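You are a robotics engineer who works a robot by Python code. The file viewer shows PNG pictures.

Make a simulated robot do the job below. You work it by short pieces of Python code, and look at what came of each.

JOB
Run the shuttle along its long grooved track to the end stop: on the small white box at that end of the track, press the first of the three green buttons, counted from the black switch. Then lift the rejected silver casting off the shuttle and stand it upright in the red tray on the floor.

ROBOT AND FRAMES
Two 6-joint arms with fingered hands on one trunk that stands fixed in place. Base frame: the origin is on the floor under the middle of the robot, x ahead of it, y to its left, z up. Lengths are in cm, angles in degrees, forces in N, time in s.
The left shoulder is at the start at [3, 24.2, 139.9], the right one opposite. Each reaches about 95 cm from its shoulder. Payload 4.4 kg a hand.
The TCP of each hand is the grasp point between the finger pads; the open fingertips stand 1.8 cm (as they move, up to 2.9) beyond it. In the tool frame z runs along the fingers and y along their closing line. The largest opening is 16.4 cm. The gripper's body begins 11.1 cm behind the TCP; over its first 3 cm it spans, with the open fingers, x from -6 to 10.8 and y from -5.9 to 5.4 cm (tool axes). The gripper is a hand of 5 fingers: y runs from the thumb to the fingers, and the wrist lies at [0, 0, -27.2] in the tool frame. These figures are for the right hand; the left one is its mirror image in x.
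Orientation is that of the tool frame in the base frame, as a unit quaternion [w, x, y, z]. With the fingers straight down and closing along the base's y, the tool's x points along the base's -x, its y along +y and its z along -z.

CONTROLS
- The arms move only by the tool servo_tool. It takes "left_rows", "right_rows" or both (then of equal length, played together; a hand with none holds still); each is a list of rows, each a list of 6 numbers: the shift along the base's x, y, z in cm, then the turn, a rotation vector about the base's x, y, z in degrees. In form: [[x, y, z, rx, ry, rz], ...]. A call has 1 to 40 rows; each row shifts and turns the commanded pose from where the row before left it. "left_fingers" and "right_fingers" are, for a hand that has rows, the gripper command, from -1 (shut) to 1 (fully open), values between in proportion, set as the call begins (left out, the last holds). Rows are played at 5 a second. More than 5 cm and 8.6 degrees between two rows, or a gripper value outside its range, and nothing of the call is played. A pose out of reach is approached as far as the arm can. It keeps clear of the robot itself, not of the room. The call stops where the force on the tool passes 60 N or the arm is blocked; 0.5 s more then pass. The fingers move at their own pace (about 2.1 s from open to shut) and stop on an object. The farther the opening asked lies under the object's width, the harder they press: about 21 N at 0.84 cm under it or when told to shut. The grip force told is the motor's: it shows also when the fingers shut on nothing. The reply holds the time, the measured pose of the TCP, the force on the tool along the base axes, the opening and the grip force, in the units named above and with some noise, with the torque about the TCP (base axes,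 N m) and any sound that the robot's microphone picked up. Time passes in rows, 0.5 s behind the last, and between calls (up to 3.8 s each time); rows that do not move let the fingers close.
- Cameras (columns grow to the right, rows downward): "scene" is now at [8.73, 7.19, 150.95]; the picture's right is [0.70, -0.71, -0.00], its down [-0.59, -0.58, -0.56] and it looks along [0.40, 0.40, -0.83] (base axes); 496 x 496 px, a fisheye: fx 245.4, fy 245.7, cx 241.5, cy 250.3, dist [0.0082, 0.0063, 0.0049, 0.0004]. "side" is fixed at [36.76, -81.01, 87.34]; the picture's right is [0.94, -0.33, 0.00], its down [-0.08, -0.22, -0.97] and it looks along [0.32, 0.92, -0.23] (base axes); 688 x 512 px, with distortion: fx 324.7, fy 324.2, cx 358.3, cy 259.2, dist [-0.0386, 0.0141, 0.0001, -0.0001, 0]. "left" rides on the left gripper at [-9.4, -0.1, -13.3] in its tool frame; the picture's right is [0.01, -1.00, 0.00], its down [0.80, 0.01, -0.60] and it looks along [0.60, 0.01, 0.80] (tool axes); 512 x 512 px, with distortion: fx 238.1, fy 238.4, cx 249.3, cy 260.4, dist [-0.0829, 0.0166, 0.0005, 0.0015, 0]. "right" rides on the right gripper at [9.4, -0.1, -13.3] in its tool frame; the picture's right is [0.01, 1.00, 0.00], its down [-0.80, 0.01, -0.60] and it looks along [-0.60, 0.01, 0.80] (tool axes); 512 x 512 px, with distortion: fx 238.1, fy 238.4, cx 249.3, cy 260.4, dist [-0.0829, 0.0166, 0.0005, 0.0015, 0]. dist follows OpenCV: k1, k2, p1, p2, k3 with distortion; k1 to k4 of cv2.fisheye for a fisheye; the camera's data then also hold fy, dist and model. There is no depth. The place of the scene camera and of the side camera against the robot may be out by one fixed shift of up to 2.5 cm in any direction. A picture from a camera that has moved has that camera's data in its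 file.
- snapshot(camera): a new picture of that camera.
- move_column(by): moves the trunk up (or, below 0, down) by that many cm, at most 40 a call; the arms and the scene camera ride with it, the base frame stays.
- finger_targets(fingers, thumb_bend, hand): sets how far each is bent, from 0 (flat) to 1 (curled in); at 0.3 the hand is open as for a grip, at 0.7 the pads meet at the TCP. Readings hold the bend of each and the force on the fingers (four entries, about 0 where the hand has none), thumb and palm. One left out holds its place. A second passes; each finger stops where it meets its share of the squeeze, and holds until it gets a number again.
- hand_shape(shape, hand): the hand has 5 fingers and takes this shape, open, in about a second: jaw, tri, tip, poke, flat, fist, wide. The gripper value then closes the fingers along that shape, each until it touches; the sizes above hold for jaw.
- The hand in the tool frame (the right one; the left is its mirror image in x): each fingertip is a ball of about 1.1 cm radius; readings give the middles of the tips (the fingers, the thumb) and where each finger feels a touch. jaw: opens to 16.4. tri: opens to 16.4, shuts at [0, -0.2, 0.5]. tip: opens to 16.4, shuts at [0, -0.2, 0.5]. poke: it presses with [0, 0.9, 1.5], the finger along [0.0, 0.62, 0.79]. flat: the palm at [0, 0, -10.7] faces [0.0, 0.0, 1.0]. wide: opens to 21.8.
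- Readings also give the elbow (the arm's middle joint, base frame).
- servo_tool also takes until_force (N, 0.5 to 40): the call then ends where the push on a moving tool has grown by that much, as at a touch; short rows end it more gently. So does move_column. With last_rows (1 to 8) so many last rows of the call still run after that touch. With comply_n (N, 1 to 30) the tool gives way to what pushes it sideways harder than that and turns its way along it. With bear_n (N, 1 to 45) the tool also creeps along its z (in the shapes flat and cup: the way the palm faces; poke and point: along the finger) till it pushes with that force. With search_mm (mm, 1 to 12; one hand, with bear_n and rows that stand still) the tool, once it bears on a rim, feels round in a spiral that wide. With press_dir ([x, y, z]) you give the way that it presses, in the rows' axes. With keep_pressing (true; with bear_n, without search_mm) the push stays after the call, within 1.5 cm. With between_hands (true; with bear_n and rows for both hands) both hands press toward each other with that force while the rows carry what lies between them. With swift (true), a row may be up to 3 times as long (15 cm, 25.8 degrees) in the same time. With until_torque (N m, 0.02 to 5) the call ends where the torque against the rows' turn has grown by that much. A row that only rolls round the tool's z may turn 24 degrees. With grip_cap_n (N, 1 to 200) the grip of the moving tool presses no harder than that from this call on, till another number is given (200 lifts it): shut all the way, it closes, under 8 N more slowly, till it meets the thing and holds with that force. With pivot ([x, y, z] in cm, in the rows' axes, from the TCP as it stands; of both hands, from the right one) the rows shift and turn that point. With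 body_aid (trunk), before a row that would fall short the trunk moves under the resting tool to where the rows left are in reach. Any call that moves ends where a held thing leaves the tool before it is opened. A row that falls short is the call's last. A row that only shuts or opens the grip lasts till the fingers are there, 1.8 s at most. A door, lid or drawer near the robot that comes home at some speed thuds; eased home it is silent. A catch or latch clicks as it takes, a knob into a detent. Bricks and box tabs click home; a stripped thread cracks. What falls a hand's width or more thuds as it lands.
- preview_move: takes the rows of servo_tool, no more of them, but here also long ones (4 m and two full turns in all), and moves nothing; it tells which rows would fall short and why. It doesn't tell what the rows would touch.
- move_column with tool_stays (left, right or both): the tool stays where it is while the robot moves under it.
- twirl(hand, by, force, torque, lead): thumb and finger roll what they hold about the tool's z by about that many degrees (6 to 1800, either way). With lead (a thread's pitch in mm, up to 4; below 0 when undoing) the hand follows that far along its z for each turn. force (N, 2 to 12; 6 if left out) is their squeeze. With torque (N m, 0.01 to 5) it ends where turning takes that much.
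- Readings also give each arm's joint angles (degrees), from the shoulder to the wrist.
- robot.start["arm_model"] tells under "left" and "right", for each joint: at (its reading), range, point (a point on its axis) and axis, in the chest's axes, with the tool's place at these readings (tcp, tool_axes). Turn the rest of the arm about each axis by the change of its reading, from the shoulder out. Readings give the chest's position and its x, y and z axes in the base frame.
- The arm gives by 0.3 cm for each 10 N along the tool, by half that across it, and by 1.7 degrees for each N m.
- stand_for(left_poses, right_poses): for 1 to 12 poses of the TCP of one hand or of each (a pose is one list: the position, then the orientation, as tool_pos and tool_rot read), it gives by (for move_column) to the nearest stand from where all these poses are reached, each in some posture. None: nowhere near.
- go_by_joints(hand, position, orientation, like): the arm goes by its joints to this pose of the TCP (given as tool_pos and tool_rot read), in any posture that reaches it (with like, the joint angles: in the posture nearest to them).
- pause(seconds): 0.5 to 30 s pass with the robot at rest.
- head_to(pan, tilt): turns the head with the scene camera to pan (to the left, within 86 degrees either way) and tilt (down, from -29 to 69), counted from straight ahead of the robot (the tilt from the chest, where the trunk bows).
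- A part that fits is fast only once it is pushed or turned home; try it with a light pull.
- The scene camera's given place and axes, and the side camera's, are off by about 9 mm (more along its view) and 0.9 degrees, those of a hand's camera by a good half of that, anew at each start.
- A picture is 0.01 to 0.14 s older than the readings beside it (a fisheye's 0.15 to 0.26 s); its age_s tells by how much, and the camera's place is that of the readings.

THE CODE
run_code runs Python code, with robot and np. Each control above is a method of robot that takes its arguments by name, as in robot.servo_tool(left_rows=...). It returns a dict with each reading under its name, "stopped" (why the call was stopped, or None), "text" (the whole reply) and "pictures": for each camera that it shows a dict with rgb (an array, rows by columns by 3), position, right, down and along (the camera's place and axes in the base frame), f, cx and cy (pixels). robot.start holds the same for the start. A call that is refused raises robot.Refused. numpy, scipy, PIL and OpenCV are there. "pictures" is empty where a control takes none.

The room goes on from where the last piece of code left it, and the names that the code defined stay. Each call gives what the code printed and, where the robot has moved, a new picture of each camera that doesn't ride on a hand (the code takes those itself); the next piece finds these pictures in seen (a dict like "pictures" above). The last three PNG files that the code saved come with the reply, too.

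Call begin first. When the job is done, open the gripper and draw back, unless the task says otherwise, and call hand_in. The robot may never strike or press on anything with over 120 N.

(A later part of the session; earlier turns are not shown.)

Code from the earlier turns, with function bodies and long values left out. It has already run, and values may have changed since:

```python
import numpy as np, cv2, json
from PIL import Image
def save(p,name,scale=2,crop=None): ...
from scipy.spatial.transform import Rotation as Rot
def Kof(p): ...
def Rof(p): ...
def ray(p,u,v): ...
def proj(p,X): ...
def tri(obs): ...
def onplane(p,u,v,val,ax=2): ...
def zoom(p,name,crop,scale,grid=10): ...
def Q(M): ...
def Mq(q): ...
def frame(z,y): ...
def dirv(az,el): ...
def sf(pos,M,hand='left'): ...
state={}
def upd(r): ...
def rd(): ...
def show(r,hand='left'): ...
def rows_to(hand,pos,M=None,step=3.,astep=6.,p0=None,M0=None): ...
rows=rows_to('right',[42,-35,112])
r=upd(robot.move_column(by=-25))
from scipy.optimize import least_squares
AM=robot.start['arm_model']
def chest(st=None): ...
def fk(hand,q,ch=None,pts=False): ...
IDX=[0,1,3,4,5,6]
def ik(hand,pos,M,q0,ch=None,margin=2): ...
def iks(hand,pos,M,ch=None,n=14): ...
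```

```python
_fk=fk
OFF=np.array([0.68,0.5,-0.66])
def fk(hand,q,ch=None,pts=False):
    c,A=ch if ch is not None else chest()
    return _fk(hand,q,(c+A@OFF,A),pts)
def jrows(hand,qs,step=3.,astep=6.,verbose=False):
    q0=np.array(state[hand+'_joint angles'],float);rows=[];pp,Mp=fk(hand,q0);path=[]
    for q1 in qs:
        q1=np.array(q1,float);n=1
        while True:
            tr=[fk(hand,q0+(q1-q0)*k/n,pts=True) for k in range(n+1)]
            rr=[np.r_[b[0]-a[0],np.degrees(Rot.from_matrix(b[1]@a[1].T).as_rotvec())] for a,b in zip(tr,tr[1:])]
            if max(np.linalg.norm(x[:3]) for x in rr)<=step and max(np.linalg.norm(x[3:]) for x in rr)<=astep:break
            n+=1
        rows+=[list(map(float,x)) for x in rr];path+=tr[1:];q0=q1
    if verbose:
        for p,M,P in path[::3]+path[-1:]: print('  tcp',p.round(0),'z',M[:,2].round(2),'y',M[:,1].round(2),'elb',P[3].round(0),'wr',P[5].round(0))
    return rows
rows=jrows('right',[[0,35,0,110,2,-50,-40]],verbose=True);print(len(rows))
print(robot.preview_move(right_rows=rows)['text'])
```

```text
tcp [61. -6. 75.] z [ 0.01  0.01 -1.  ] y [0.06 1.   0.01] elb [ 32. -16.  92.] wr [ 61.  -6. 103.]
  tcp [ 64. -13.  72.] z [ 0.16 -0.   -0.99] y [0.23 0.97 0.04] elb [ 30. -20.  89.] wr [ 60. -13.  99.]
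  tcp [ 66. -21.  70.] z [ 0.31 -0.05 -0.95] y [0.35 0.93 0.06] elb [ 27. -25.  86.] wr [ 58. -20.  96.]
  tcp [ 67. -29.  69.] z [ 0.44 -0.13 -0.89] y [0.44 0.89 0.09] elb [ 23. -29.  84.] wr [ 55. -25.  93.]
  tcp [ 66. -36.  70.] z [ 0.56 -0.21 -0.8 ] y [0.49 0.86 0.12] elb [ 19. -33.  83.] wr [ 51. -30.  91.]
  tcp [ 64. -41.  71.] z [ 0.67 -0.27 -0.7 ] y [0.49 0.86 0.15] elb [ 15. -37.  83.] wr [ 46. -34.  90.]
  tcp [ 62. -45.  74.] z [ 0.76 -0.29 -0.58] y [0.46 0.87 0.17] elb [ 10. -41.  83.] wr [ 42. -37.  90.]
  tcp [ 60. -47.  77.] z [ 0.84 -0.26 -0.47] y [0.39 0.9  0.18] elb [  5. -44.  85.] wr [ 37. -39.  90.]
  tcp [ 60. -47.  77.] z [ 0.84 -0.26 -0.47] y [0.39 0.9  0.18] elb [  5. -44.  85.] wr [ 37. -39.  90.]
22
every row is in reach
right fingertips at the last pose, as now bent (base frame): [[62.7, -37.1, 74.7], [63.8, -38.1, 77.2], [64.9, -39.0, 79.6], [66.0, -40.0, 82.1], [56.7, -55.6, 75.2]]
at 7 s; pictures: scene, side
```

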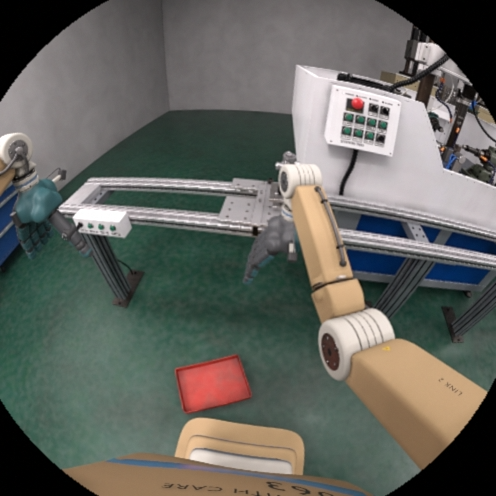

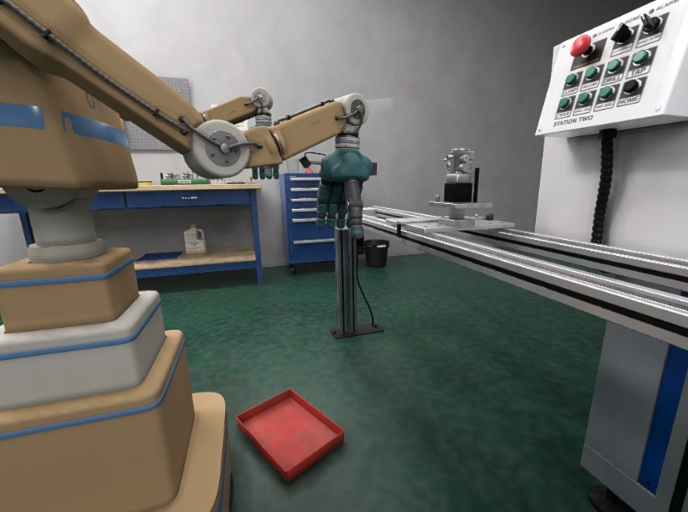

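```python
def run(hand,rows,check=True,**kw):
    r=None
    if check:
        for i in range(0,min(len(rows),40),40):
            t=robot.preview_move(**{hand+'_rows':rows[:40]})['text']
            if 'every row is in reach' not in t: print('PREVIEW',t); return None
    for i in range(0,len(rows),40):
        if check and i>0:
            t=robot.preview_move(**{hand+'_rows':rows[i:i+40]})['text']
            if 'every row is in reach' not in t: print('PREVIEW',t); break
        r=upd(robot.servo_tool(**{hand+'_rows':rows[i:i+40]},**kw))
        if r['stopped']: break
    show(r,hand);return r
rows=jrows('right',[[15,15,0,100,2,-108,-69],[-15,25,0,115,2,-85,-69]],verbose=True);print(len(rows))
xs=np.cumsum(np.array(rows)[:,0])+state['right_tool_pos'][0];print(xs.max())
if xs.max()<63: r=run('right',rows)
```

```text
tcp [60. -6. 75.] z [-0.03  0.   -1.  ] y [0.04 1.   0.  ] elb [ 32. -16.  92.] wr [ 61.  -6. 102.]
  tcp [ 59. -14.  71.] z [ 0.   -0.02 -1.  ] y [ 0.14  0.99 -0.02] elb [ 29. -20.  88.] wr [ 59. -13.  98.]
  tcp [ 56. -21.  67.] z [ 0.03 -0.07 -1.  ] y [ 0.22  0.97 -0.06] elb [ 25. -24.  85.] wr [ 56. -19.  95.]
  tcp [ 53. -29.  65.] z [ 0.05 -0.14 -0.99] y [ 0.29  0.95 -0.12] elb [ 20. -29.  82.] wr [ 51. -25.  92.]
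  tcp [ 48. -35.  63.] z [ 0.07 -0.22 -0.97] y [ 0.32  0.93 -0.19] elb [ 15. -32.  81.] wr [ 46. -29.  90.]
  tcp [ 43. -40.  60.] z [ 0.12 -0.28 -0.95] y [ 0.33  0.91 -0.23] elb [  8. -35.  80.] wr [ 40. -33.  86.]
  tcp [ 38. -44.  59.] z [ 0.17 -0.34 -0.93] y [ 0.32  0.91 -0.27] elb [  0. -37.  81.] wr [ 33. -35.  84.]
  tcp [ 34. -46.  58.] z [ 0.21 -0.36 -0.91] y [ 0.29  0.91 -0.3 ] elb [ -5. -39.  83.] wr [ 28. -36.  83.]
21
60.221975982582
t 11.8 stopped None pos [33.75, -46.72, 58.37] rot [0.125, 0.13, 0.968, -0.174] F [-0.4, -0.3, 0.2] T [0.0, 0.0, 0.0] w 16.38 g 0.1
   q [-14.5, 24.5, 0.0, 114.2, 1.4, -85.2, -69.0] elbow [-4.56, -38.86, 83.33] chest [1.82, 0.27, 114.65] [0.9982, -0.0002, -0.0599] travel [-39.9, 34.3]
at 12 s; pictures: scene, side
```

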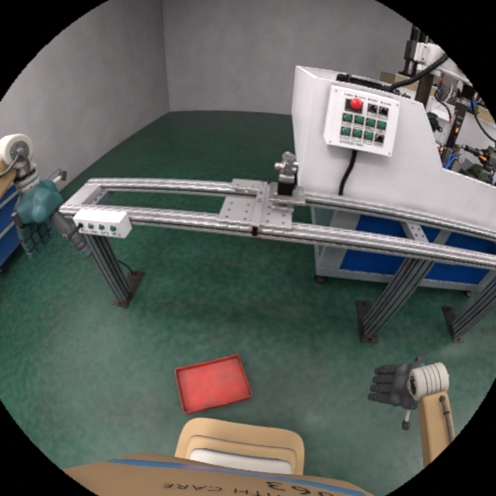

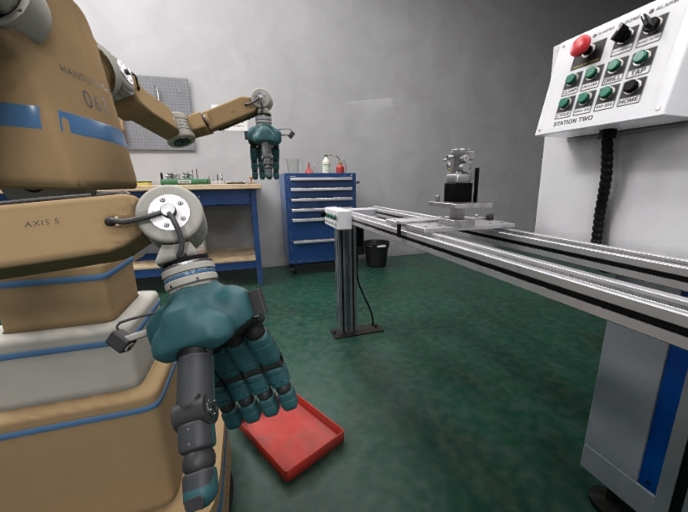

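```python
CH={0:(np.array([0.89,.52,139.64]),-0.0085)}
rows=jrows('right',[[-15,28,0,130,2,-60,-69]],verbose=True)
r=run('right',rows)
print(state['chest position'],state['chest axes'])
for k in range(2):
    r=upd(robot.move_column(by=-10));show(r,'right');show(r,'left')
```

```text
tcp [ 36. -46.  59.] z [ 0.28 -0.36 -0.89] y [ 0.29  0.92 -0.28] elb [ -5. -39.  83.] wr [ 28. -36.  84.]
  tcp [ 41. -44.  64.] z [ 0.5  -0.32 -0.81] y [ 0.25  0.94 -0.22] elb [ -5. -39.  83.] wr [ 28. -35.  86.]
  tcp [ 46. -42.  71.] z [ 0.68 -0.26 -0.68] y [ 0.19  0.97 -0.18] elb [ -5. -40.  83.] wr [ 27. -35.  89.]
  tcp [ 48. -39.  75.] z [ 0.79 -0.2  -0.58] y [ 0.14  0.98 -0.15] elb [ -5. -40.  83.] wr [ 27. -34.  91.]
t 14.1 stopped None pos [47.95, -39.5, 75.55] rot [0.444, 0.025, 0.89, -0.102] F [0.0, -0.4, -0.2] T [-0.03, 0.02, -0.03] w 16.38 g 0.0
   q [-15.4, 28.2, 0.0, 130.4, 2.1, -59.8, -69.1] elbow [-4.98, -40.74, 84.05] chest [1.83, 0.28, 114.65] [0.9982, -0.0001, -0.06] travel [-39.9, 34.3]
[1.83, 0.28, 114.65] [[0.9982, -0.0001, -0.06], [0.0, 1.0, -0.0015], [0.06, 0.0015, 0.9982]]
t 15.8 stopped None pos [48.09, -39.44, 65.78] rot [0.444, 0.024, 0.89, -0.102] F [0.5, -0.6, -0.7] T [-0.01, -0.04, 0.02] w 16.38 g 0.2
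   q [-14.9, 30.2, 0.0, 132.3, 1.1, -59.1, -65.9] elbow [-5.09, -41.92, 75.22] chest [3.51, 0.12, 104.65] [0.9925, -0.0002, -0.1221] travel [-29.9, 44.3]
t 15.8 stopped None pos [45.49, 53.3, 81.25] rot [-0.001, 0.001, 1.0, -0.002] F [0.2, 0.2, 0.7] T [0.01, 0.0, 0.0] w 16.39 g 0.1
   q [21.3, 82.1, 0.0, 98.4, -95.3, 104.3, -75.1] elbow [13.77, 58.31, 100.75] chest [3.51, 0.12, 104.65] [0.9925, -0.0002, -0.1221] travel [-29.9, 44.3]
t 17.6 stopped None pos [48.01, -39.53, 55.84] rot [0.445, 0.025, 0.89, -0.102] F [-0.5, -1.5, -0.8] T [0.0, -0.02, 0.0] w 16.38 g 0.0
   q [-14.7, 34.5, 0.0, 135.9, -0.7, -58.2, -59.7] elbow [-4.57, -44.05, 67.09] chest [5.95, 0.09, 94.57] [0.9762, -0.0003, -0.2167] travel [-19.9, 54.3]
t 17.6 stopped None pos [45.64, 53.37, 71.22] rot [-0.002, 0.001, 1.0, -0.002] F [0.5, -0.1, 0.3] T [-0.07, 0.01, 0.0] w 16.39 g 0.0
   q [10.8, 100.9, 0.0, 101.9, -79.9, 85.9, -75.2] elbow [12.83, 58.67, 100.37] chest [5.95, 0.09, 94.57] [0.9762, -0.0003, -0.2167] travel [-19.9, 54.3]
at 18 s; pictures: scene, side
```

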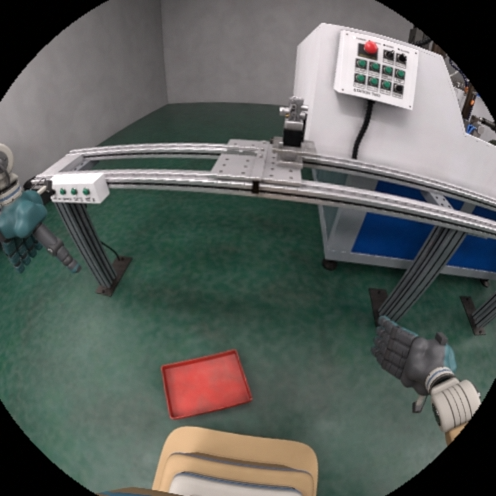

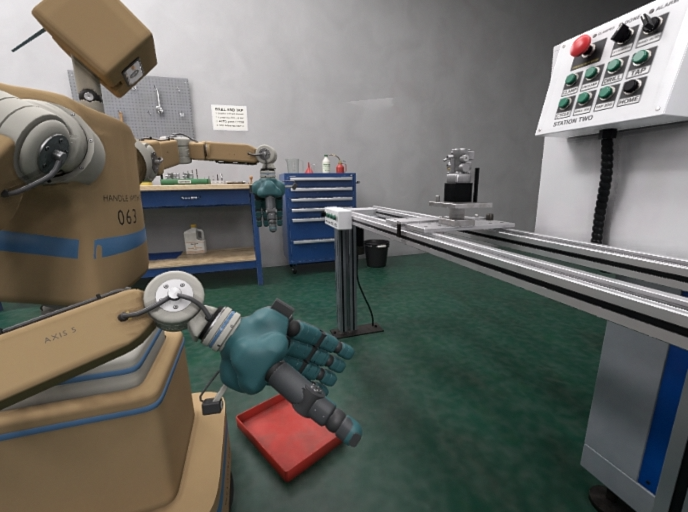

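```python
def pose_az(az,el,roll=0):
    M=frame(dirv(az,el),dirv(az+90,0)); return M@Rot.from_euler('z',roll,degrees=True).as_matrix()
M=pose_az(35,0)
sol=iks('left',[52,60,80],M)
for q in sol: print(q)
print(state['left_joint angles'])
M=frame([.79,.62,0],[.62,-.79,0])
print('poke side',iks('left',[72,76,71],M))
M=frame([.79,0,-.62],[.62,0,.79])
print('poke top',iks('left',[72,76,71],M))
for ro in (0,45,90,135,180,-45,-90,-135):
    M=pose_az(35,-10,ro); print(ro,(M@[0,.62,.79]).round(2),iks('left',[72,76,71],M,n=8))
```

```text
[10.8, 100.9, 0.0, 101.9, -79.9, 85.9, -75.2]
poke side [array([ 23.9,  53.7,   0. ,  69.7, -40.3, -29. ,   3.2])]
poke top [array([ 46.6,  69.2,   0. ,  34.9,  89. , -55.3, -46.5]), array([ 46.6,  69.2,   0. ,  34.9, -91. ,  55.3, 133.5])]
0 [ 0.28  0.95 -0.14] [array([ 22.9,  59.7,   0. ,  73.5,  -8.8, -29.6, 159.4])]
45 [0.45 0.85 0.29] [array([ 22.9,  59.7,   0. ,  73.5,  -8.8, -29.6, 114.4])]
90 [0.73 0.51 0.47] [array([ 22.9,  59.7,   0. ,  73.5,  -8.8, -29.6,  69.4])]
135 [0.95 0.13 0.29] [array([ 22.8,  59.7,   0. ,  73.5,  -8.8, -29.6,  24.4])]
180 [ 0.99 -0.06 -0.14] [array([ 22.8,  59.7,   0. ,  73.5,  -8.8, -29.6, -20.6])]
-45 [ 0.32  0.76 -0.57] [array([  22.9,   59.7,    0. ,   73.5,   -8.8,  -29.6, -155.6])]
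-90 [ 0.55  0.38 -0.75] [array([  22.9,   59.7,    0. ,   73.5,   -8.8,  -29.6, -110.6])]
-135 [ 0.83  0.04 -0.57] [array([ 22.8,  59.7,   0. ,  73.5,  -8.8, -29.6, -65.6])]
at 18 s; pictures: none, as the robot has not moved
```

```python
for q in ([-10,55,0,110,-10,-40,150],[-15,55,0,115,-20,-45,0],[-15,55,0,115,-10,-55,-20]):
    p,M,P=fk('left',q,pts=True);print(q,p.round(1),M[:,2].round(2),M[:,1].round(2),P[3].round(1),P[5].round(1))
rows=jrows('left',[[-15,70,0,115,-40,20,-50],[-15,55,0,115,-10,-55,-20]],verbose=True);print(len(rows))
print(robot.preview_move(left_rows=rows[:40])['text'])
```

```text
[-10, 55, 0, 110, -10, -40, 150] [54.9 58.6 55.2] [ 0.82  0.38 -0.43] [-0.32  0.92  0.22] [ 1.2 53.3 74.4] [32.7 48.1 66.9]
[-15, 55, 0, 115, -20, -45, 0] [51.6 59.  56.6] [ 0.81  0.46 -0.38] [ 0.53 -0.84  0.1 ] [-1.3 53.2 75.2] [29.7 46.6 66.9]
[-15, 55, 0, 115, -10, -55, -20] [47.7 61.4 52.8] [ 0.66  0.55 -0.52] [ 0.54 -0.82 -0.18] [-1.3 53.2 75.2] [29.7 46.6 66.9]
  tcp [46. 51. 70.] z [ 0.02 -0.07 -1.  ] y [-0.02  1.   -0.08] elb [13. 59. 99.] wr [45. 53. 97.]
  tcp [47. 45. 66.] z [ 0.09 -0.29 -0.95] y [-0.11  0.95 -0.3 ] elb [12. 59. 96.] wr [44. 53. 92.]
  tcp [47. 40. 64.] z [ 0.18 -0.48 -0.86] y [-0.21  0.84 -0.51] elb [11. 60. 93.] wr [43. 53. 87.]
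  tcp [48. 36. 63.] z [ 0.28 -0.62 -0.74] y [-0.33  0.66 -0.68] elb [ 9. 60. 90.] wr [41. 52. 83.]
  tcp [49. 33. 63.] z [ 0.4  -0.69 -0.6 ] y [-0.44  0.42 -0.79] elb [ 8. 59. 88.] wr [38. 52. 79.]
  tcp [50. 32. 63.] z [ 0.54 -0.7  -0.47] y [-0.53  0.15 -0.83] elb [ 5. 59. 85.] wr [36. 51. 76.]
  tcp [51. 32. 63.] z [ 0.67 -0.65 -0.36] y [-0.58 -0.14 -0.81] elb [ 3. 58. 83.] wr [33. 50. 73.]
  tcp [54. 36. 63.] z [ 0.81 -0.5  -0.3 ] y [-0.52 -0.42 -0.74] elb [ 2. 57. 82.] wr [32. 49. 71.]
  tcp [56. 41. 63.] z [ 0.92 -0.3  -0.26] y [-0.4  -0.65 -0.65] elb [ 1. 57. 80.] wr [31. 49. 71.]
  tcp [57. 46. 63.] z [ 0.96 -0.08 -0.26] y [-0.21 -0.82 -0.54] elb [ 0. 56. 79.] wr [31. 48. 70.]
  tcp [56. 52. 60.] z [ 0.94  0.14 -0.31] y [ 0.01 -0.91 -0.41] elb [-0. 55. 78.] wr [31. 48. 69.]
  tcp [54. 57. 58.] z [ 0.86  0.34 -0.38] y [ 0.24 -0.93 -0.29] elb [-1. 54. 77.] wr [30. 47. 68.]
  tcp [49. 61. 54.] z [ 0.72  0.5  -0.48] y [ 0.47 -0.86 -0.2 ] elb [-1. 53. 76.] wr [30. 47. 67.]
  tcp [48. 61. 53.] z [ 0.66  0.55 -0.52] y [ 0.54 -0.82 -0.18] elb [-1. 53. 75.] wr [30. 47. 67.]
38
every row is in reach
left fingertips at the last pose, as now bent (base frame): [[50.8, 53.5, 47.4], [52.3, 54.0, 49.8], [53.7, 54.5, 52.2], [55.2, 55.0, 54.6], [42.5, 69.7, 54.5]]
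at 18 s; pictures: scene, side
```

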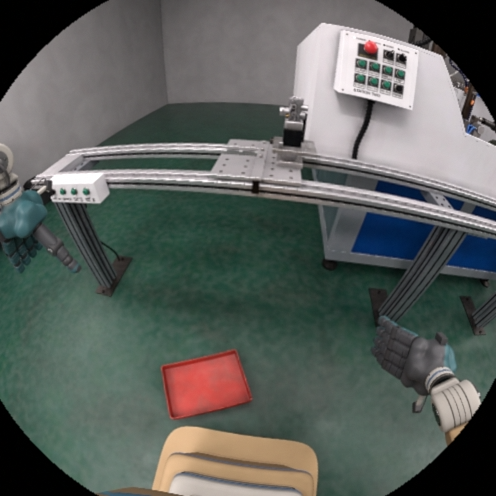

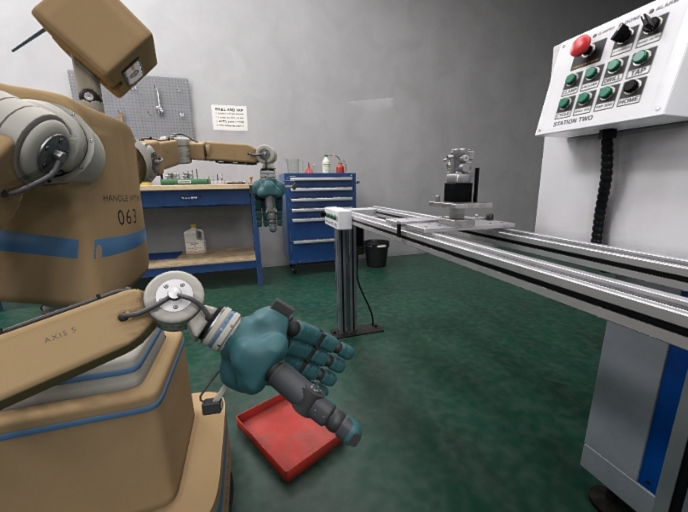

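```python
def gj(hand,q):
    p,M=fk(hand,q)
    r=upd(robot.go_by_joints(hand=hand,position=[float(x) for x in p],orientation=Q(M),like=[float(x) for x in q]));show(r,hand);return r
def snap(c): return robot.snapshot(camera=c)['pictures'][c]
q=[-15,60,0,120,-10,-48,-20]
p,M=fk('left',q);print(p,M)
r=gj('left',q)
L1=snap('left');save(L1,'l.png')
```

```text
[52.06555161 56.14435483 57.9955707 ] [[ 0.46503895  0.37136251  0.80363466]
 [ 0.04975932 -0.91729358  0.3950905 ]
 [ 0.88389071 -0.14374416 -0.44505599]]
t 22.2 stopped None pos [52.1, 56.05, 57.99] rot [-0.161, 0.841, 0.122, 0.502] F [-0.1, 0.5, 0.5] T [-0.03, -0.01, -0.02] w 16.39 g 0.1
   q [-15.1, 59.8, 0.0, 120.0, -10.7, -47.6, -20.1] elbow [-0.43, 54.64, 77.95] chest [5.9, 0.1, 94.63] [0.9764, -0.0002, -0.2161] travel [-19.9, 54.3]
at 22 s; pictures: scene, side, l.png
```

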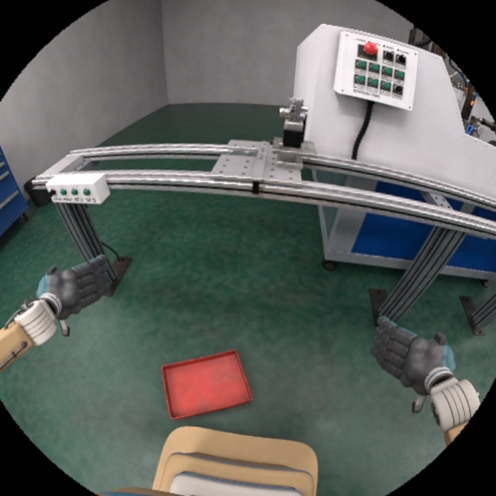

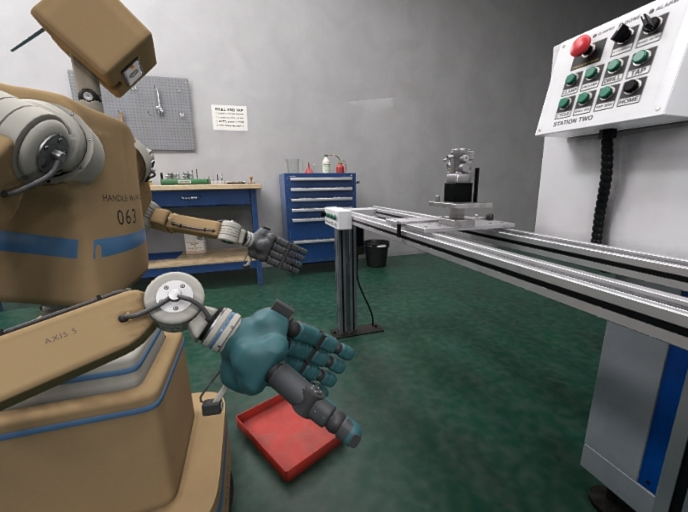

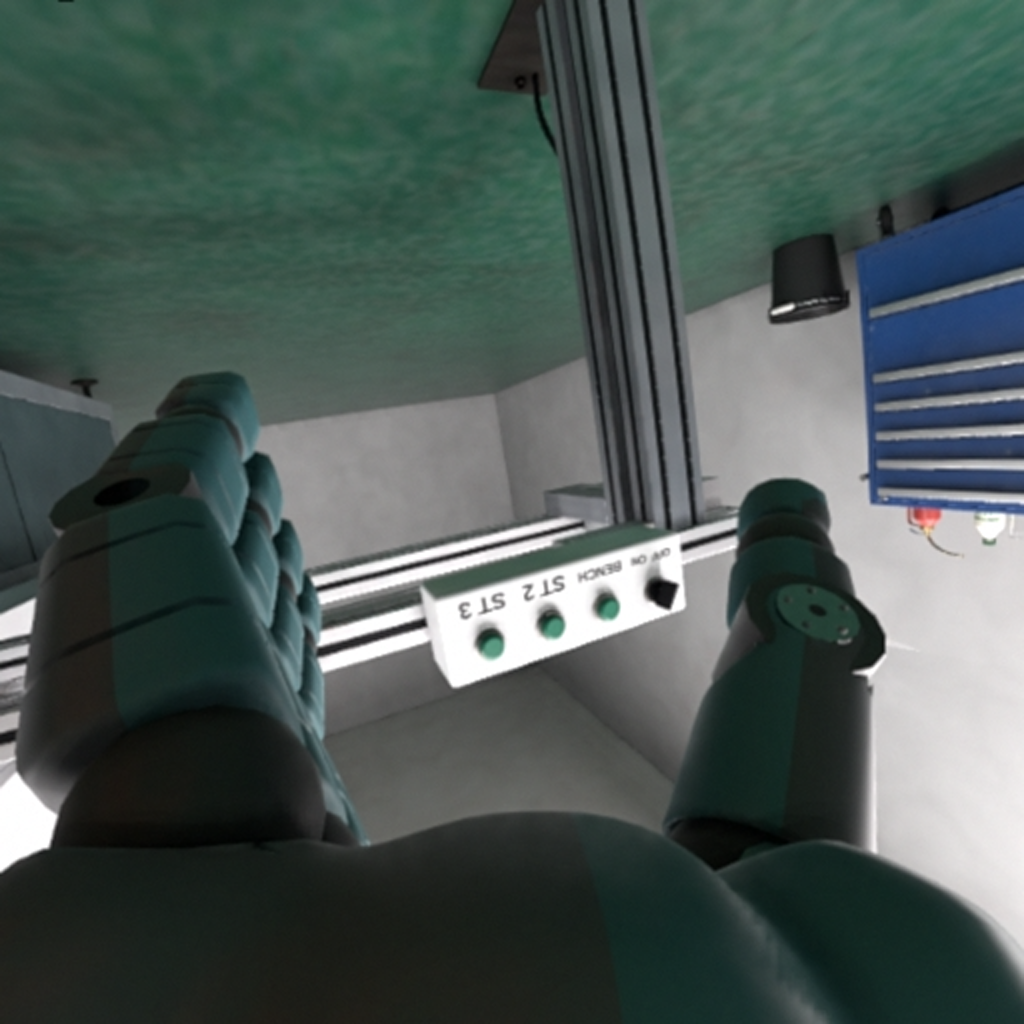

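```python
M=frame(dirv(36,-20),dirv(36-90,0))
print(ik('left',np.array([58,66,68.]),M,state['left_joint angles']))
r=run('left',rows_to('left',[58,66,68],M))
L2=snap('left');save(L2,'l2.png')
r=run('left',rows_to('left',[62,60,78],M))
L3=snap('left');save(L3,'l3.png')
```

```text
(array([ -6.5,  76.1,   0. , 111.3,  -3. , -53.4,   0.8]), 1.9687453268262523e-11)
t 23.9 stopped None pos [57.77, 66.31, 68.21] rot [-0.175, 0.779, 0.256, 0.545] F [0.2, -0.8, 0.5] T [0.01, -0.01, 0.02] w 16.39 g 0.0
   q [-8.0, 78.2, 0.0, 111.7, -3.4, -53.0, 3.9] elbow [6.01, 58.98, 86.72] chest [5.94, 0.14, 94.63] [0.9763, -0.0003, -0.2166] travel [-19.9, 54.3]
t 25.3 stopped None pos [62.15, 59.81, 77.85] rot [-0.178, 0.781, 0.254, 0.542] F [0.3, 0.3, 0.6] T [0.0, -0.02, 0.01] w 16.39 g 0.1
   q [7.7, 80.6, 0.0, 119.2, 10.8, -68.9, -8.7] elbow [11.97, 59.02, 88.03] chest [6.06, 0.1, 94.53] [0.9762, -0.0001, -0.217] travel [-19.9, 54.3]
at 25 s; pictures: scene, side, l2.png, l3.png
```

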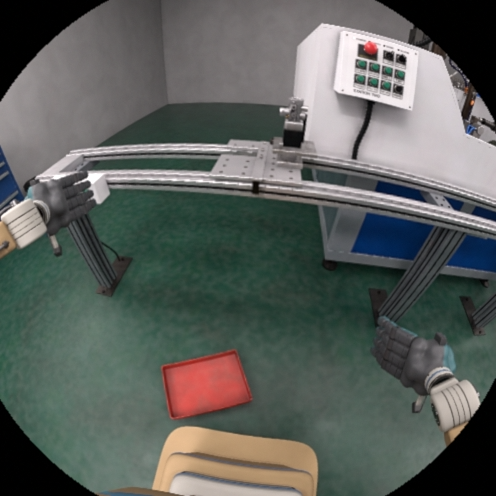

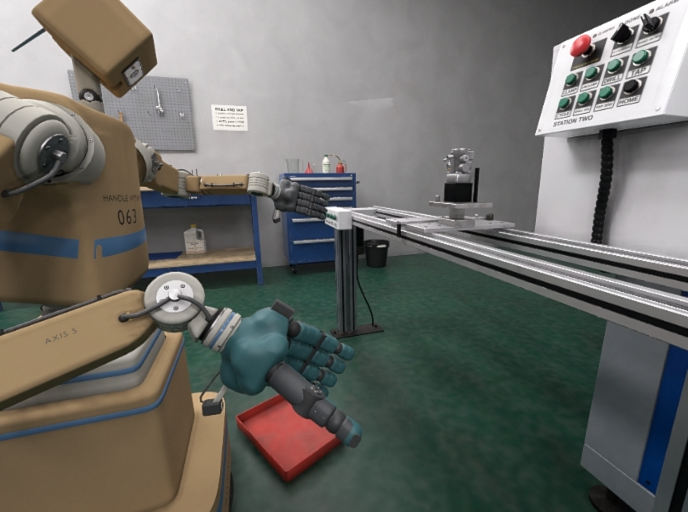

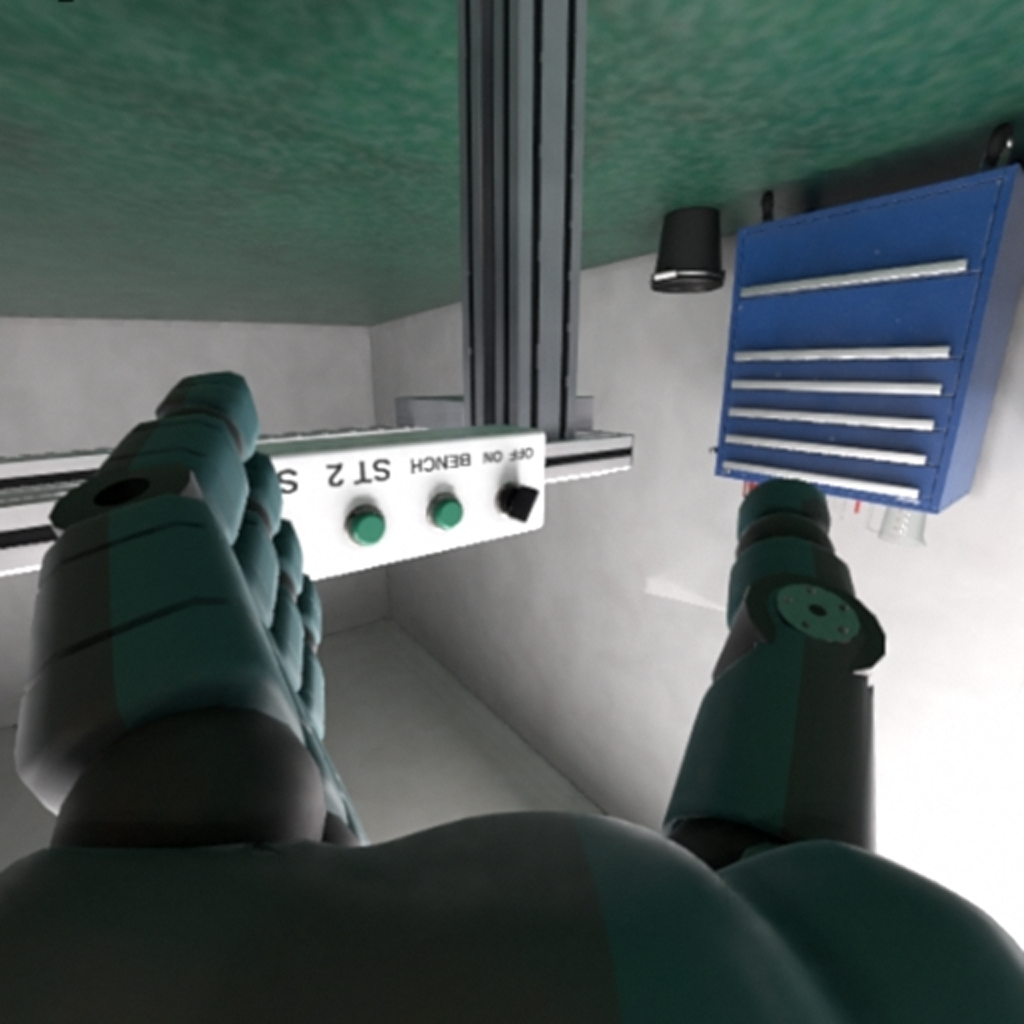

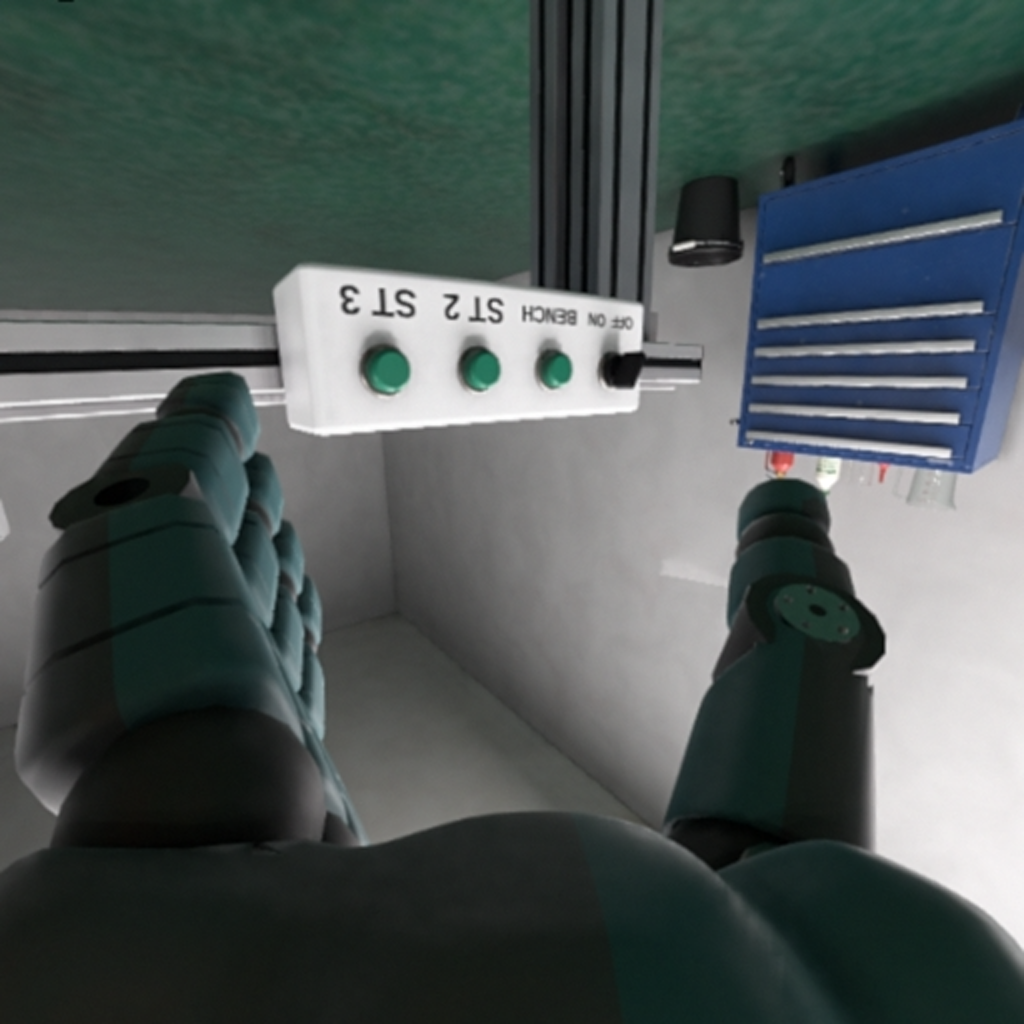

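```python
def h(u,v): return (u/2-.25,v/2-.25)
print('BENCH',tri([(L1,*h(608,607)),(L2,*h(448,514)),(L3,*h(558,370))]))
print('ST2',tri([(L1,*h(552,627)),(L2,*h(369,529)),(L3,*h(484,369))]))
print('ST3',tri([(L1,*h(490,647)),(L3,*h(392,371))]))
print('corner top left',tri([(L1,*h(686,608)),(L2,*h(544,527)),(L3,*h(638,409))]))
print('corner bot left',tri([(L1,*h(680,533)),(L2,*h(545,432)),(L3,*h(642,303))]))
print('corner top right',tri([(L1,*h(453,688)),(L3,*h(320,435))]))
print('track end bottom', tri([(L2,*h(633,435)),(L3,*h(702,345))]))
r=run('left',rows_to('left',[60,68,72],M))
r=upd(robot.hand_shape(shape='poke',hand='left'));print(r['text'])
L4=snap('left');save(L4,'l.png')
zoom(L3,'z.png',(260,140,340,220),10)
```

```text
BENCH (array([73.94, 73.45, 73.04]), [0.13, 0.14, 0.04])
ST2 (array([73.69, 67.33, 73.02]), [0.13, 0.15, 0.05])
ST3 (array([73.64, 61.29, 73.01]), [0.14, 0.14])
corner top left (array([74.61, 83.18, 76.07]), [0.04, 0.07, 0.11])
corner bot left (array([74.7 , 83.19, 67.96]), [0.14, 0.08, 0.17])
corner top right (array([74.8 , 57.6 , 76.16]), [0.07, 0.07])
track end bottom (array([ 80.98, 102.14,  69.96]), [0.12, 0.12])
t 26.6 stopped None pos [60.25, 68.13, 71.84] rot [-0.178, 0.777, 0.254, 0.548] F [-0.5, -0.1, 0.0] T [-0.02, 0.01, 0.01] w 16.39 g 0.1
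   q [-5.0, 83.8, 0.0, 108.4, 2.5, -51.2, 3.3] elbow [8.42, 59.07, 89.9] chest [6.04, 0.12, 94.53] [0.9762, -0.0003, -0.2168] travel [-19.9, 54.3]
t: 28.2
left_tool_pos: [60.25, 68.12, 71.83]
left_tool_rot: [-0.178, 0.777, 0.254, 0.548]
left_ft_force: [-0.4, 1.2, -0.4]
left_ft_torque: [-0.02, -0.02, 0.0]
left_gripper_width: 0.01
left_finger_force: 0.0
left_shape: poke
left_bend: [0.69, 0.7]
left_finger forces: [0.0, 0.0, 0.0, 0.0, 0.0, 0.0]
left_fingertips: [[-4.26, 2.3, -1.77], [-1.45, 2.18, -1.81], [1.37, 2.25, -1.67], [4.33, 2.21, -1.73], [0.08, 1.13, -0.17]]
left_joint angles: [-5.0, 83.8, 0.0, 108.4, 2.6, -51.2, 3.3]
left_elbow: [8.27, 59.43, 90.47]
right_tool_pos: [47.92, -39.58, 55.55]
right_tool_rot: [0.444, 0.024, 0.89, -0.101]
right_ft_force: [0.9, 0.3, -0.6]
right_ft_torque: [0.04, -0.02, 0.01]
right_gripper_width: 16.38
right_finger_force: 0.1
right_shape: jaw
right_bend: [0.3, 0.3]
right_finger forces: [0.1, 0.0, 0.0, 0.0, 0.0, 0.0]
right_fingertips: [[4.35, 9.24, 0.67], [1.44, 9.27, 0.68], [-1.39, 9.31, 0.66], [-4.26, 9.26, 0.7], [-0.04, -9.65, 0.36]]
right_joint angles: [-14.7, 34.4, 0.0, 135.7, -0.7, -58.1, -59.9]
right_elbow: [-4.67, -44.15, 67.15]
trunk travel left (down, up): [-19.9, 54.3]
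chest position: [6.04, 0.13, 94.53]
chest axes: [[0.9762, -0.0003, -0.2168], [0.0, 1.0, -0.0015], [0.2168, 0.0014, 0.9762]]
head pan, tilt: [10.0, 44.9]
at 28 s; pictures: scene, side, l.png, z.png
```

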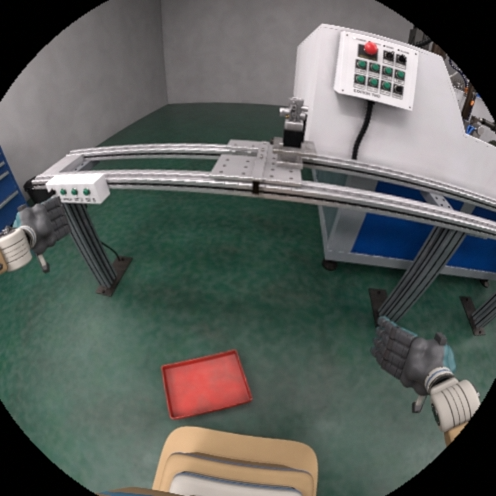

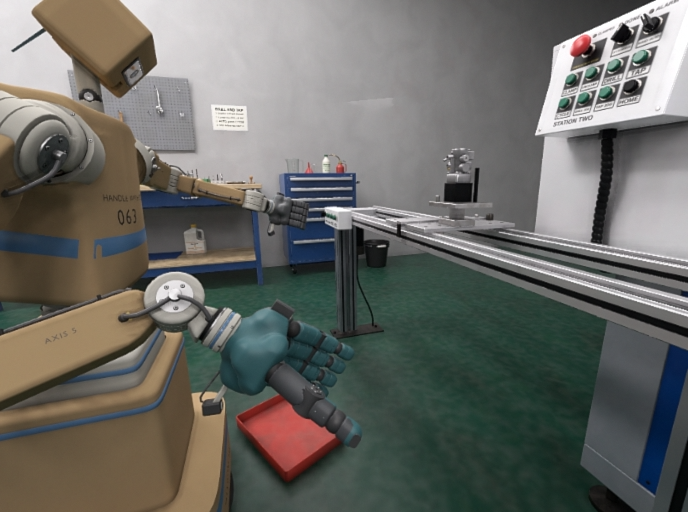

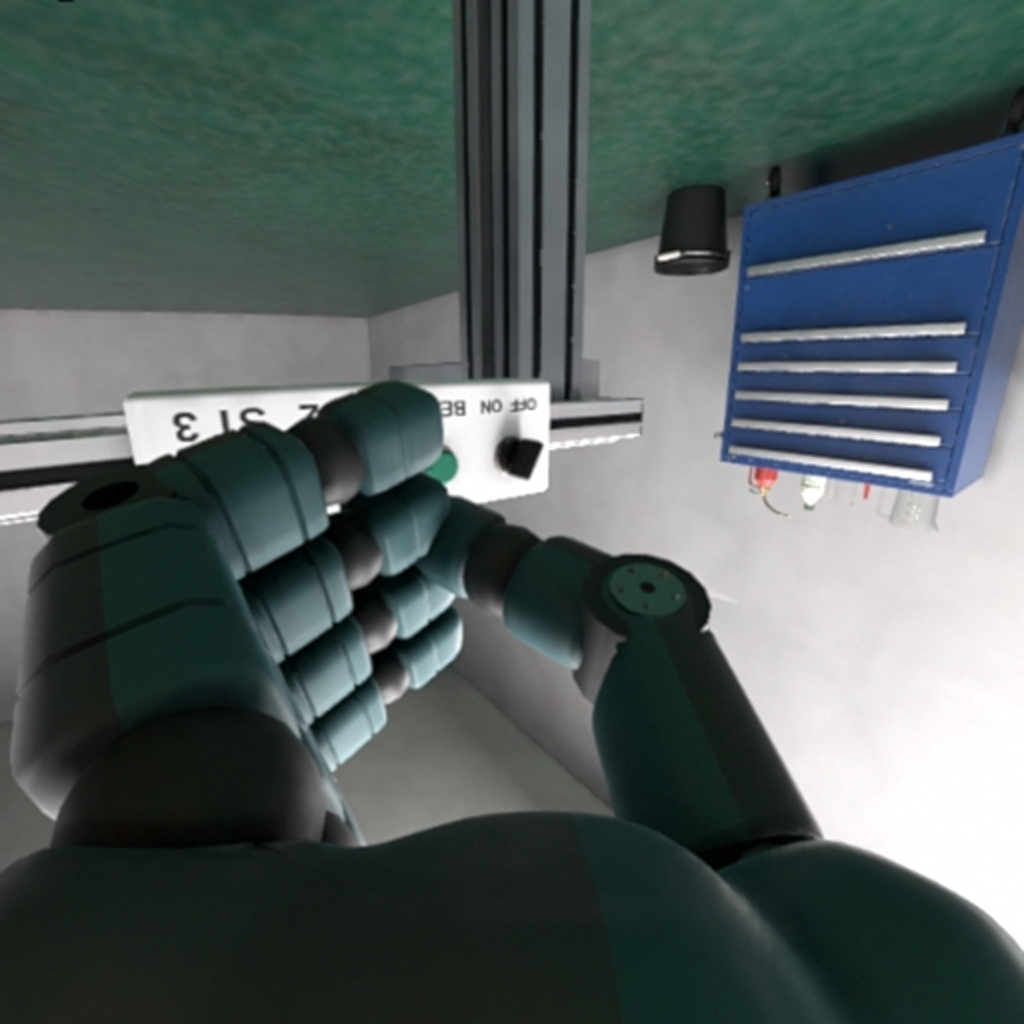

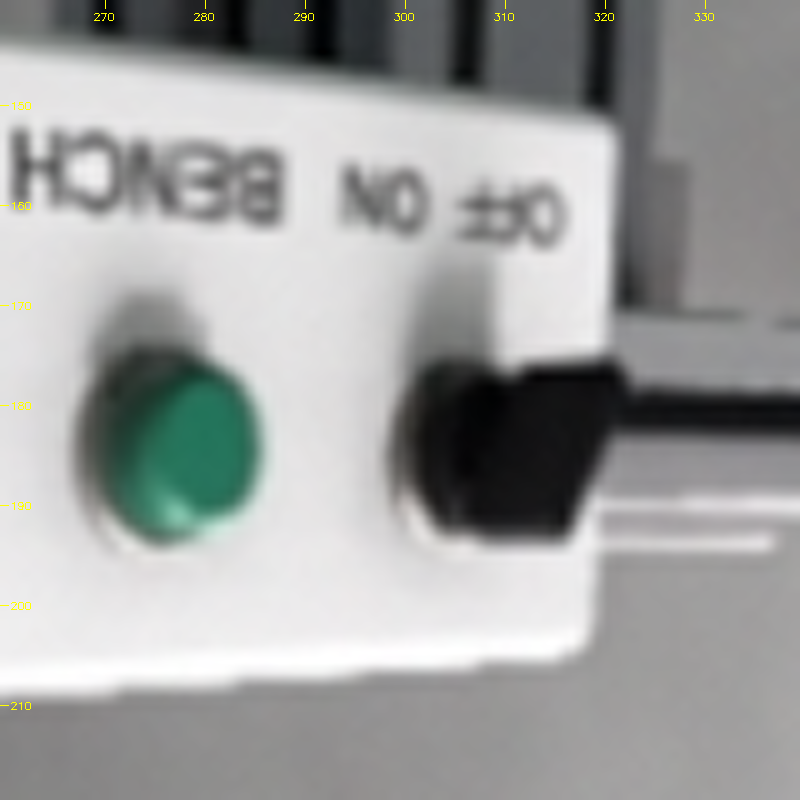

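```python
r=upd(robot.pause(seconds=1.5));print(r['left_fingertips'],r['left_bend'],r['left_finger forces'])
L4=snap('left');save(L4,'l.png')
robot.head_to(pan=50,tilt=20)
S2=snap('scene');save(S2,'s.png',4,(130,140,380,380))
```

```text
[[-4.27, 1.03, -3.2], [-1.47, 1.07, -3.19], [1.38, 1.01, -3.19], [4.3, 1.0, -3.15], [0.01, 0.09, 0.3]] [0.77, 0.7] [0.1, 0.1, 0.0, 0.0, 0.1, 0.0]
at 31 s; pictures: scene, side, l.png, s.png
```

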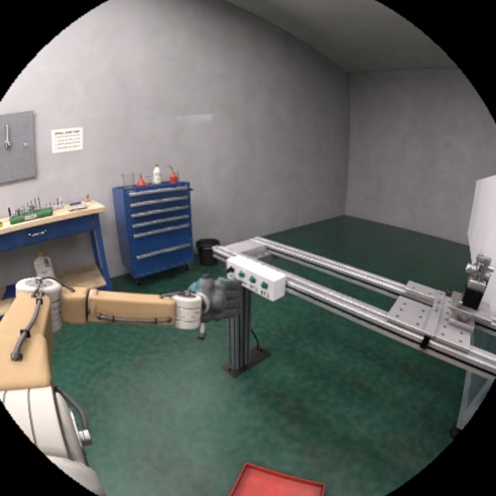

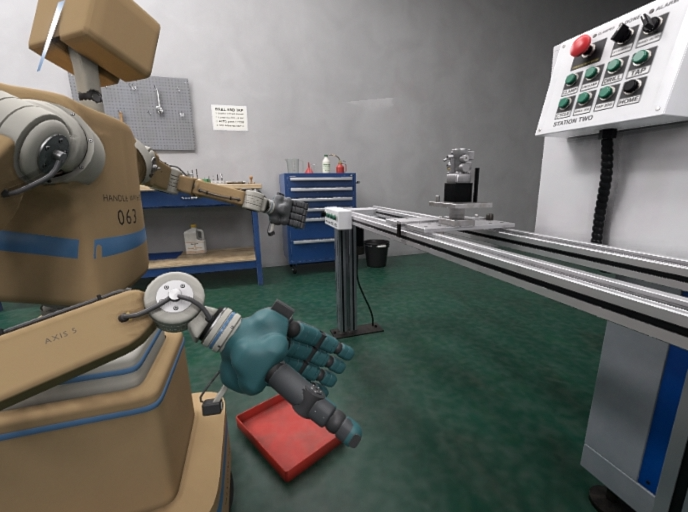

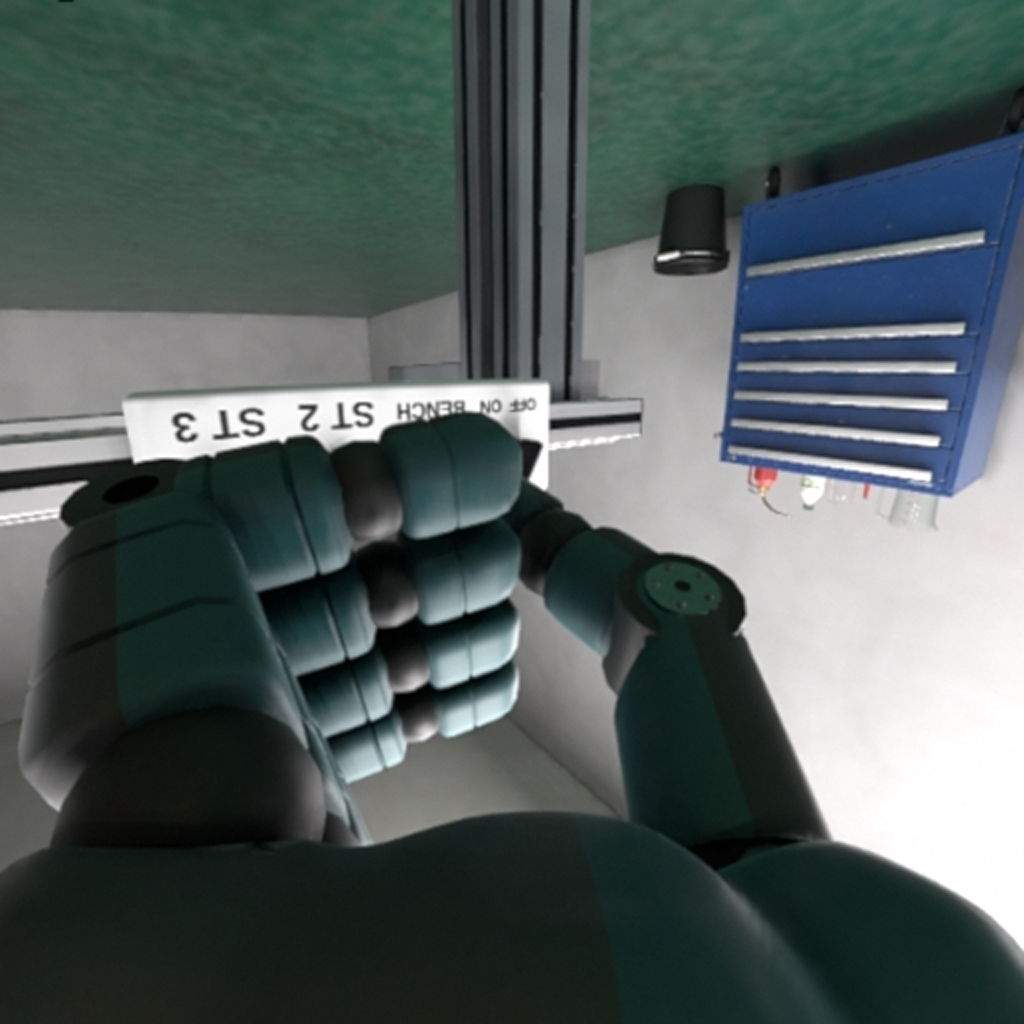

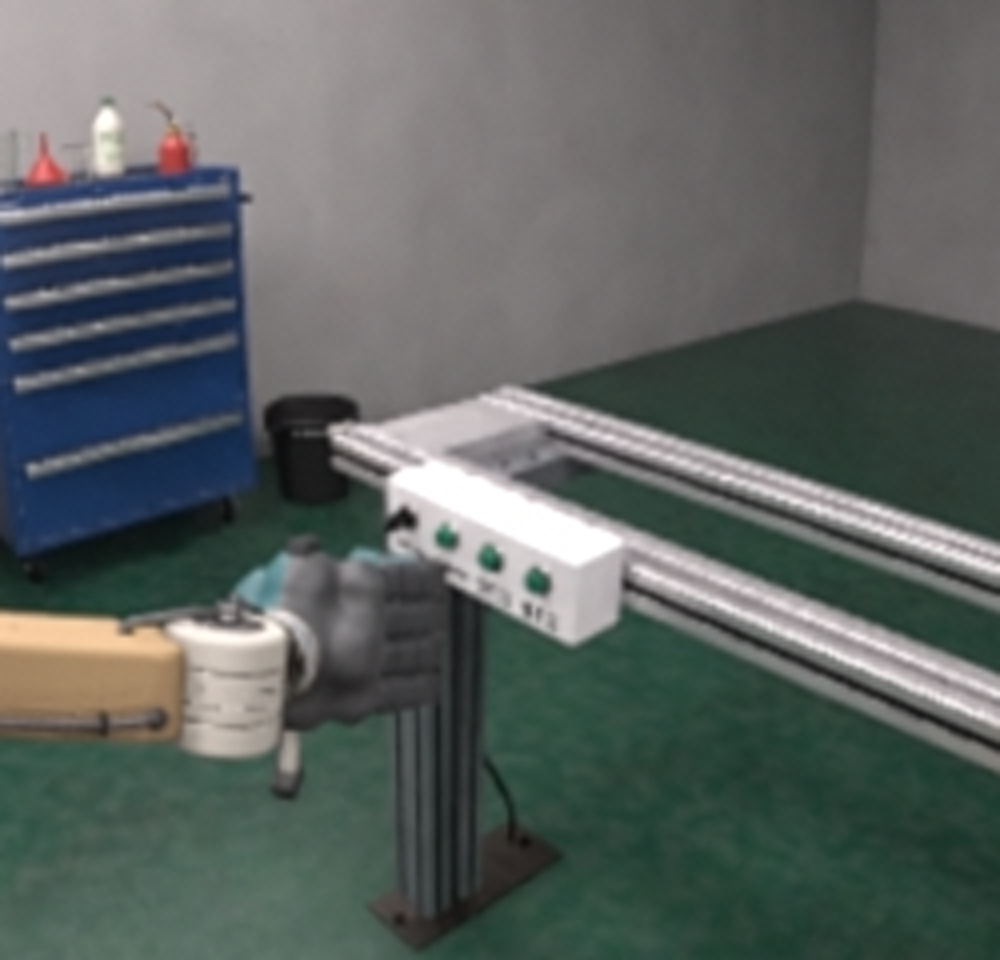

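```python
BT=np.array([73.55,73.4,73.05])
print(tri([(L1,*h(609,608)),(L2,*h(449,515)),(L3,280.5,184.3)]))
Mp=frame(dirv(4,-12),dirv(4-90,0))
tipo=np.array([0,0.09,0.3])
def tcp_for(tipc): return np.array(tipc)-Mp@tipo
for x in (68.4,73): print(ik('left',tcp_for([x,BT[1],BT[2]]),Mp,state['left_joint angles']))
r=run('left',rows_to('left',tcp_for([63,BT[1],BT[2]]),Mp,astep=4))
if r: r=run('left',rows_to('left',tcp_for([68.4,BT[1],BT[2]]),Mp,step=1.5),until_force=4)
L5=snap('left');S2=snap('scene');D=snap('side')
def mark(p,pts,name,scale=2,crop=None):
    a=p['rgb'];x0,y0=0,0
    if crop: x0,y0,x1,y1=crop;a=a[y0:y1,x0:x1]
    a=cv2.resize(np.ascontiguousarray(a),None,fx=scale,fy=scale,interpolation=cv2.INTER_CUBIC).copy()
    for u,v in proj(p,pts): cv2.drawMarker(a,(int((u-x0+.5)*scale),int((v-y0+.5)*scale)),(255,0,255),0,10,1)
    Image.fromarray(a).save(name)
def tips(hand='left'): return np.array(state[hand+'_tool_pos'])+np.array(state[hand+'_fingertips'])@Mq(state[hand+'_tool_rot']).T
print(tips().round(2))
mark(L5,[BT,tips()[4]],'l.png');mark(S2,[BT,tips()[4]],'s.png',7,(170,220,310,340));mark(D,[BT,tips()[4]],'d.png',7,(260,170,380,260))
```

```text
(array([73.47, 73.28, 72.98]), [0.16, 0.14, 0.07])
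(array([  9.1,  75.4,   0. ,  67.7, -26.1,  15.1,  10.9]), 2.723682915706819e-11)
(array([ 22.2,  69. ,   0. ,  58.5, -49.7,  20.6,  24.6]), 2.5601849854601545e-14)
PREVIEW left hand would fall short: row 8, 9 (row 8: the arm can't take that pose from this posture; short by 0.4 cm and 2.0 degrees; another posture of the arm reaches the last pose; with body_aid the robot looks for a place from which the rows are in reach)
left fingertips at the last pose, as now bent (base frame): [[58.5, 72.0, 69.7], [59.1, 72.1, 72.5], [59.7, 72.1, 75.3], [60.3, 72.2, 78.1], [62.8, 73.2, 73.2]]
[[57.26 64.68 68.89]
 [58.05 65.21 71.52]
 [58.78 65.82 74.2 ]
 [59.6  66.44 76.94]
 [60.53 68.22 71.74]]
at 31 s; pictures: scene, side, l.png, s.png, d.png
```

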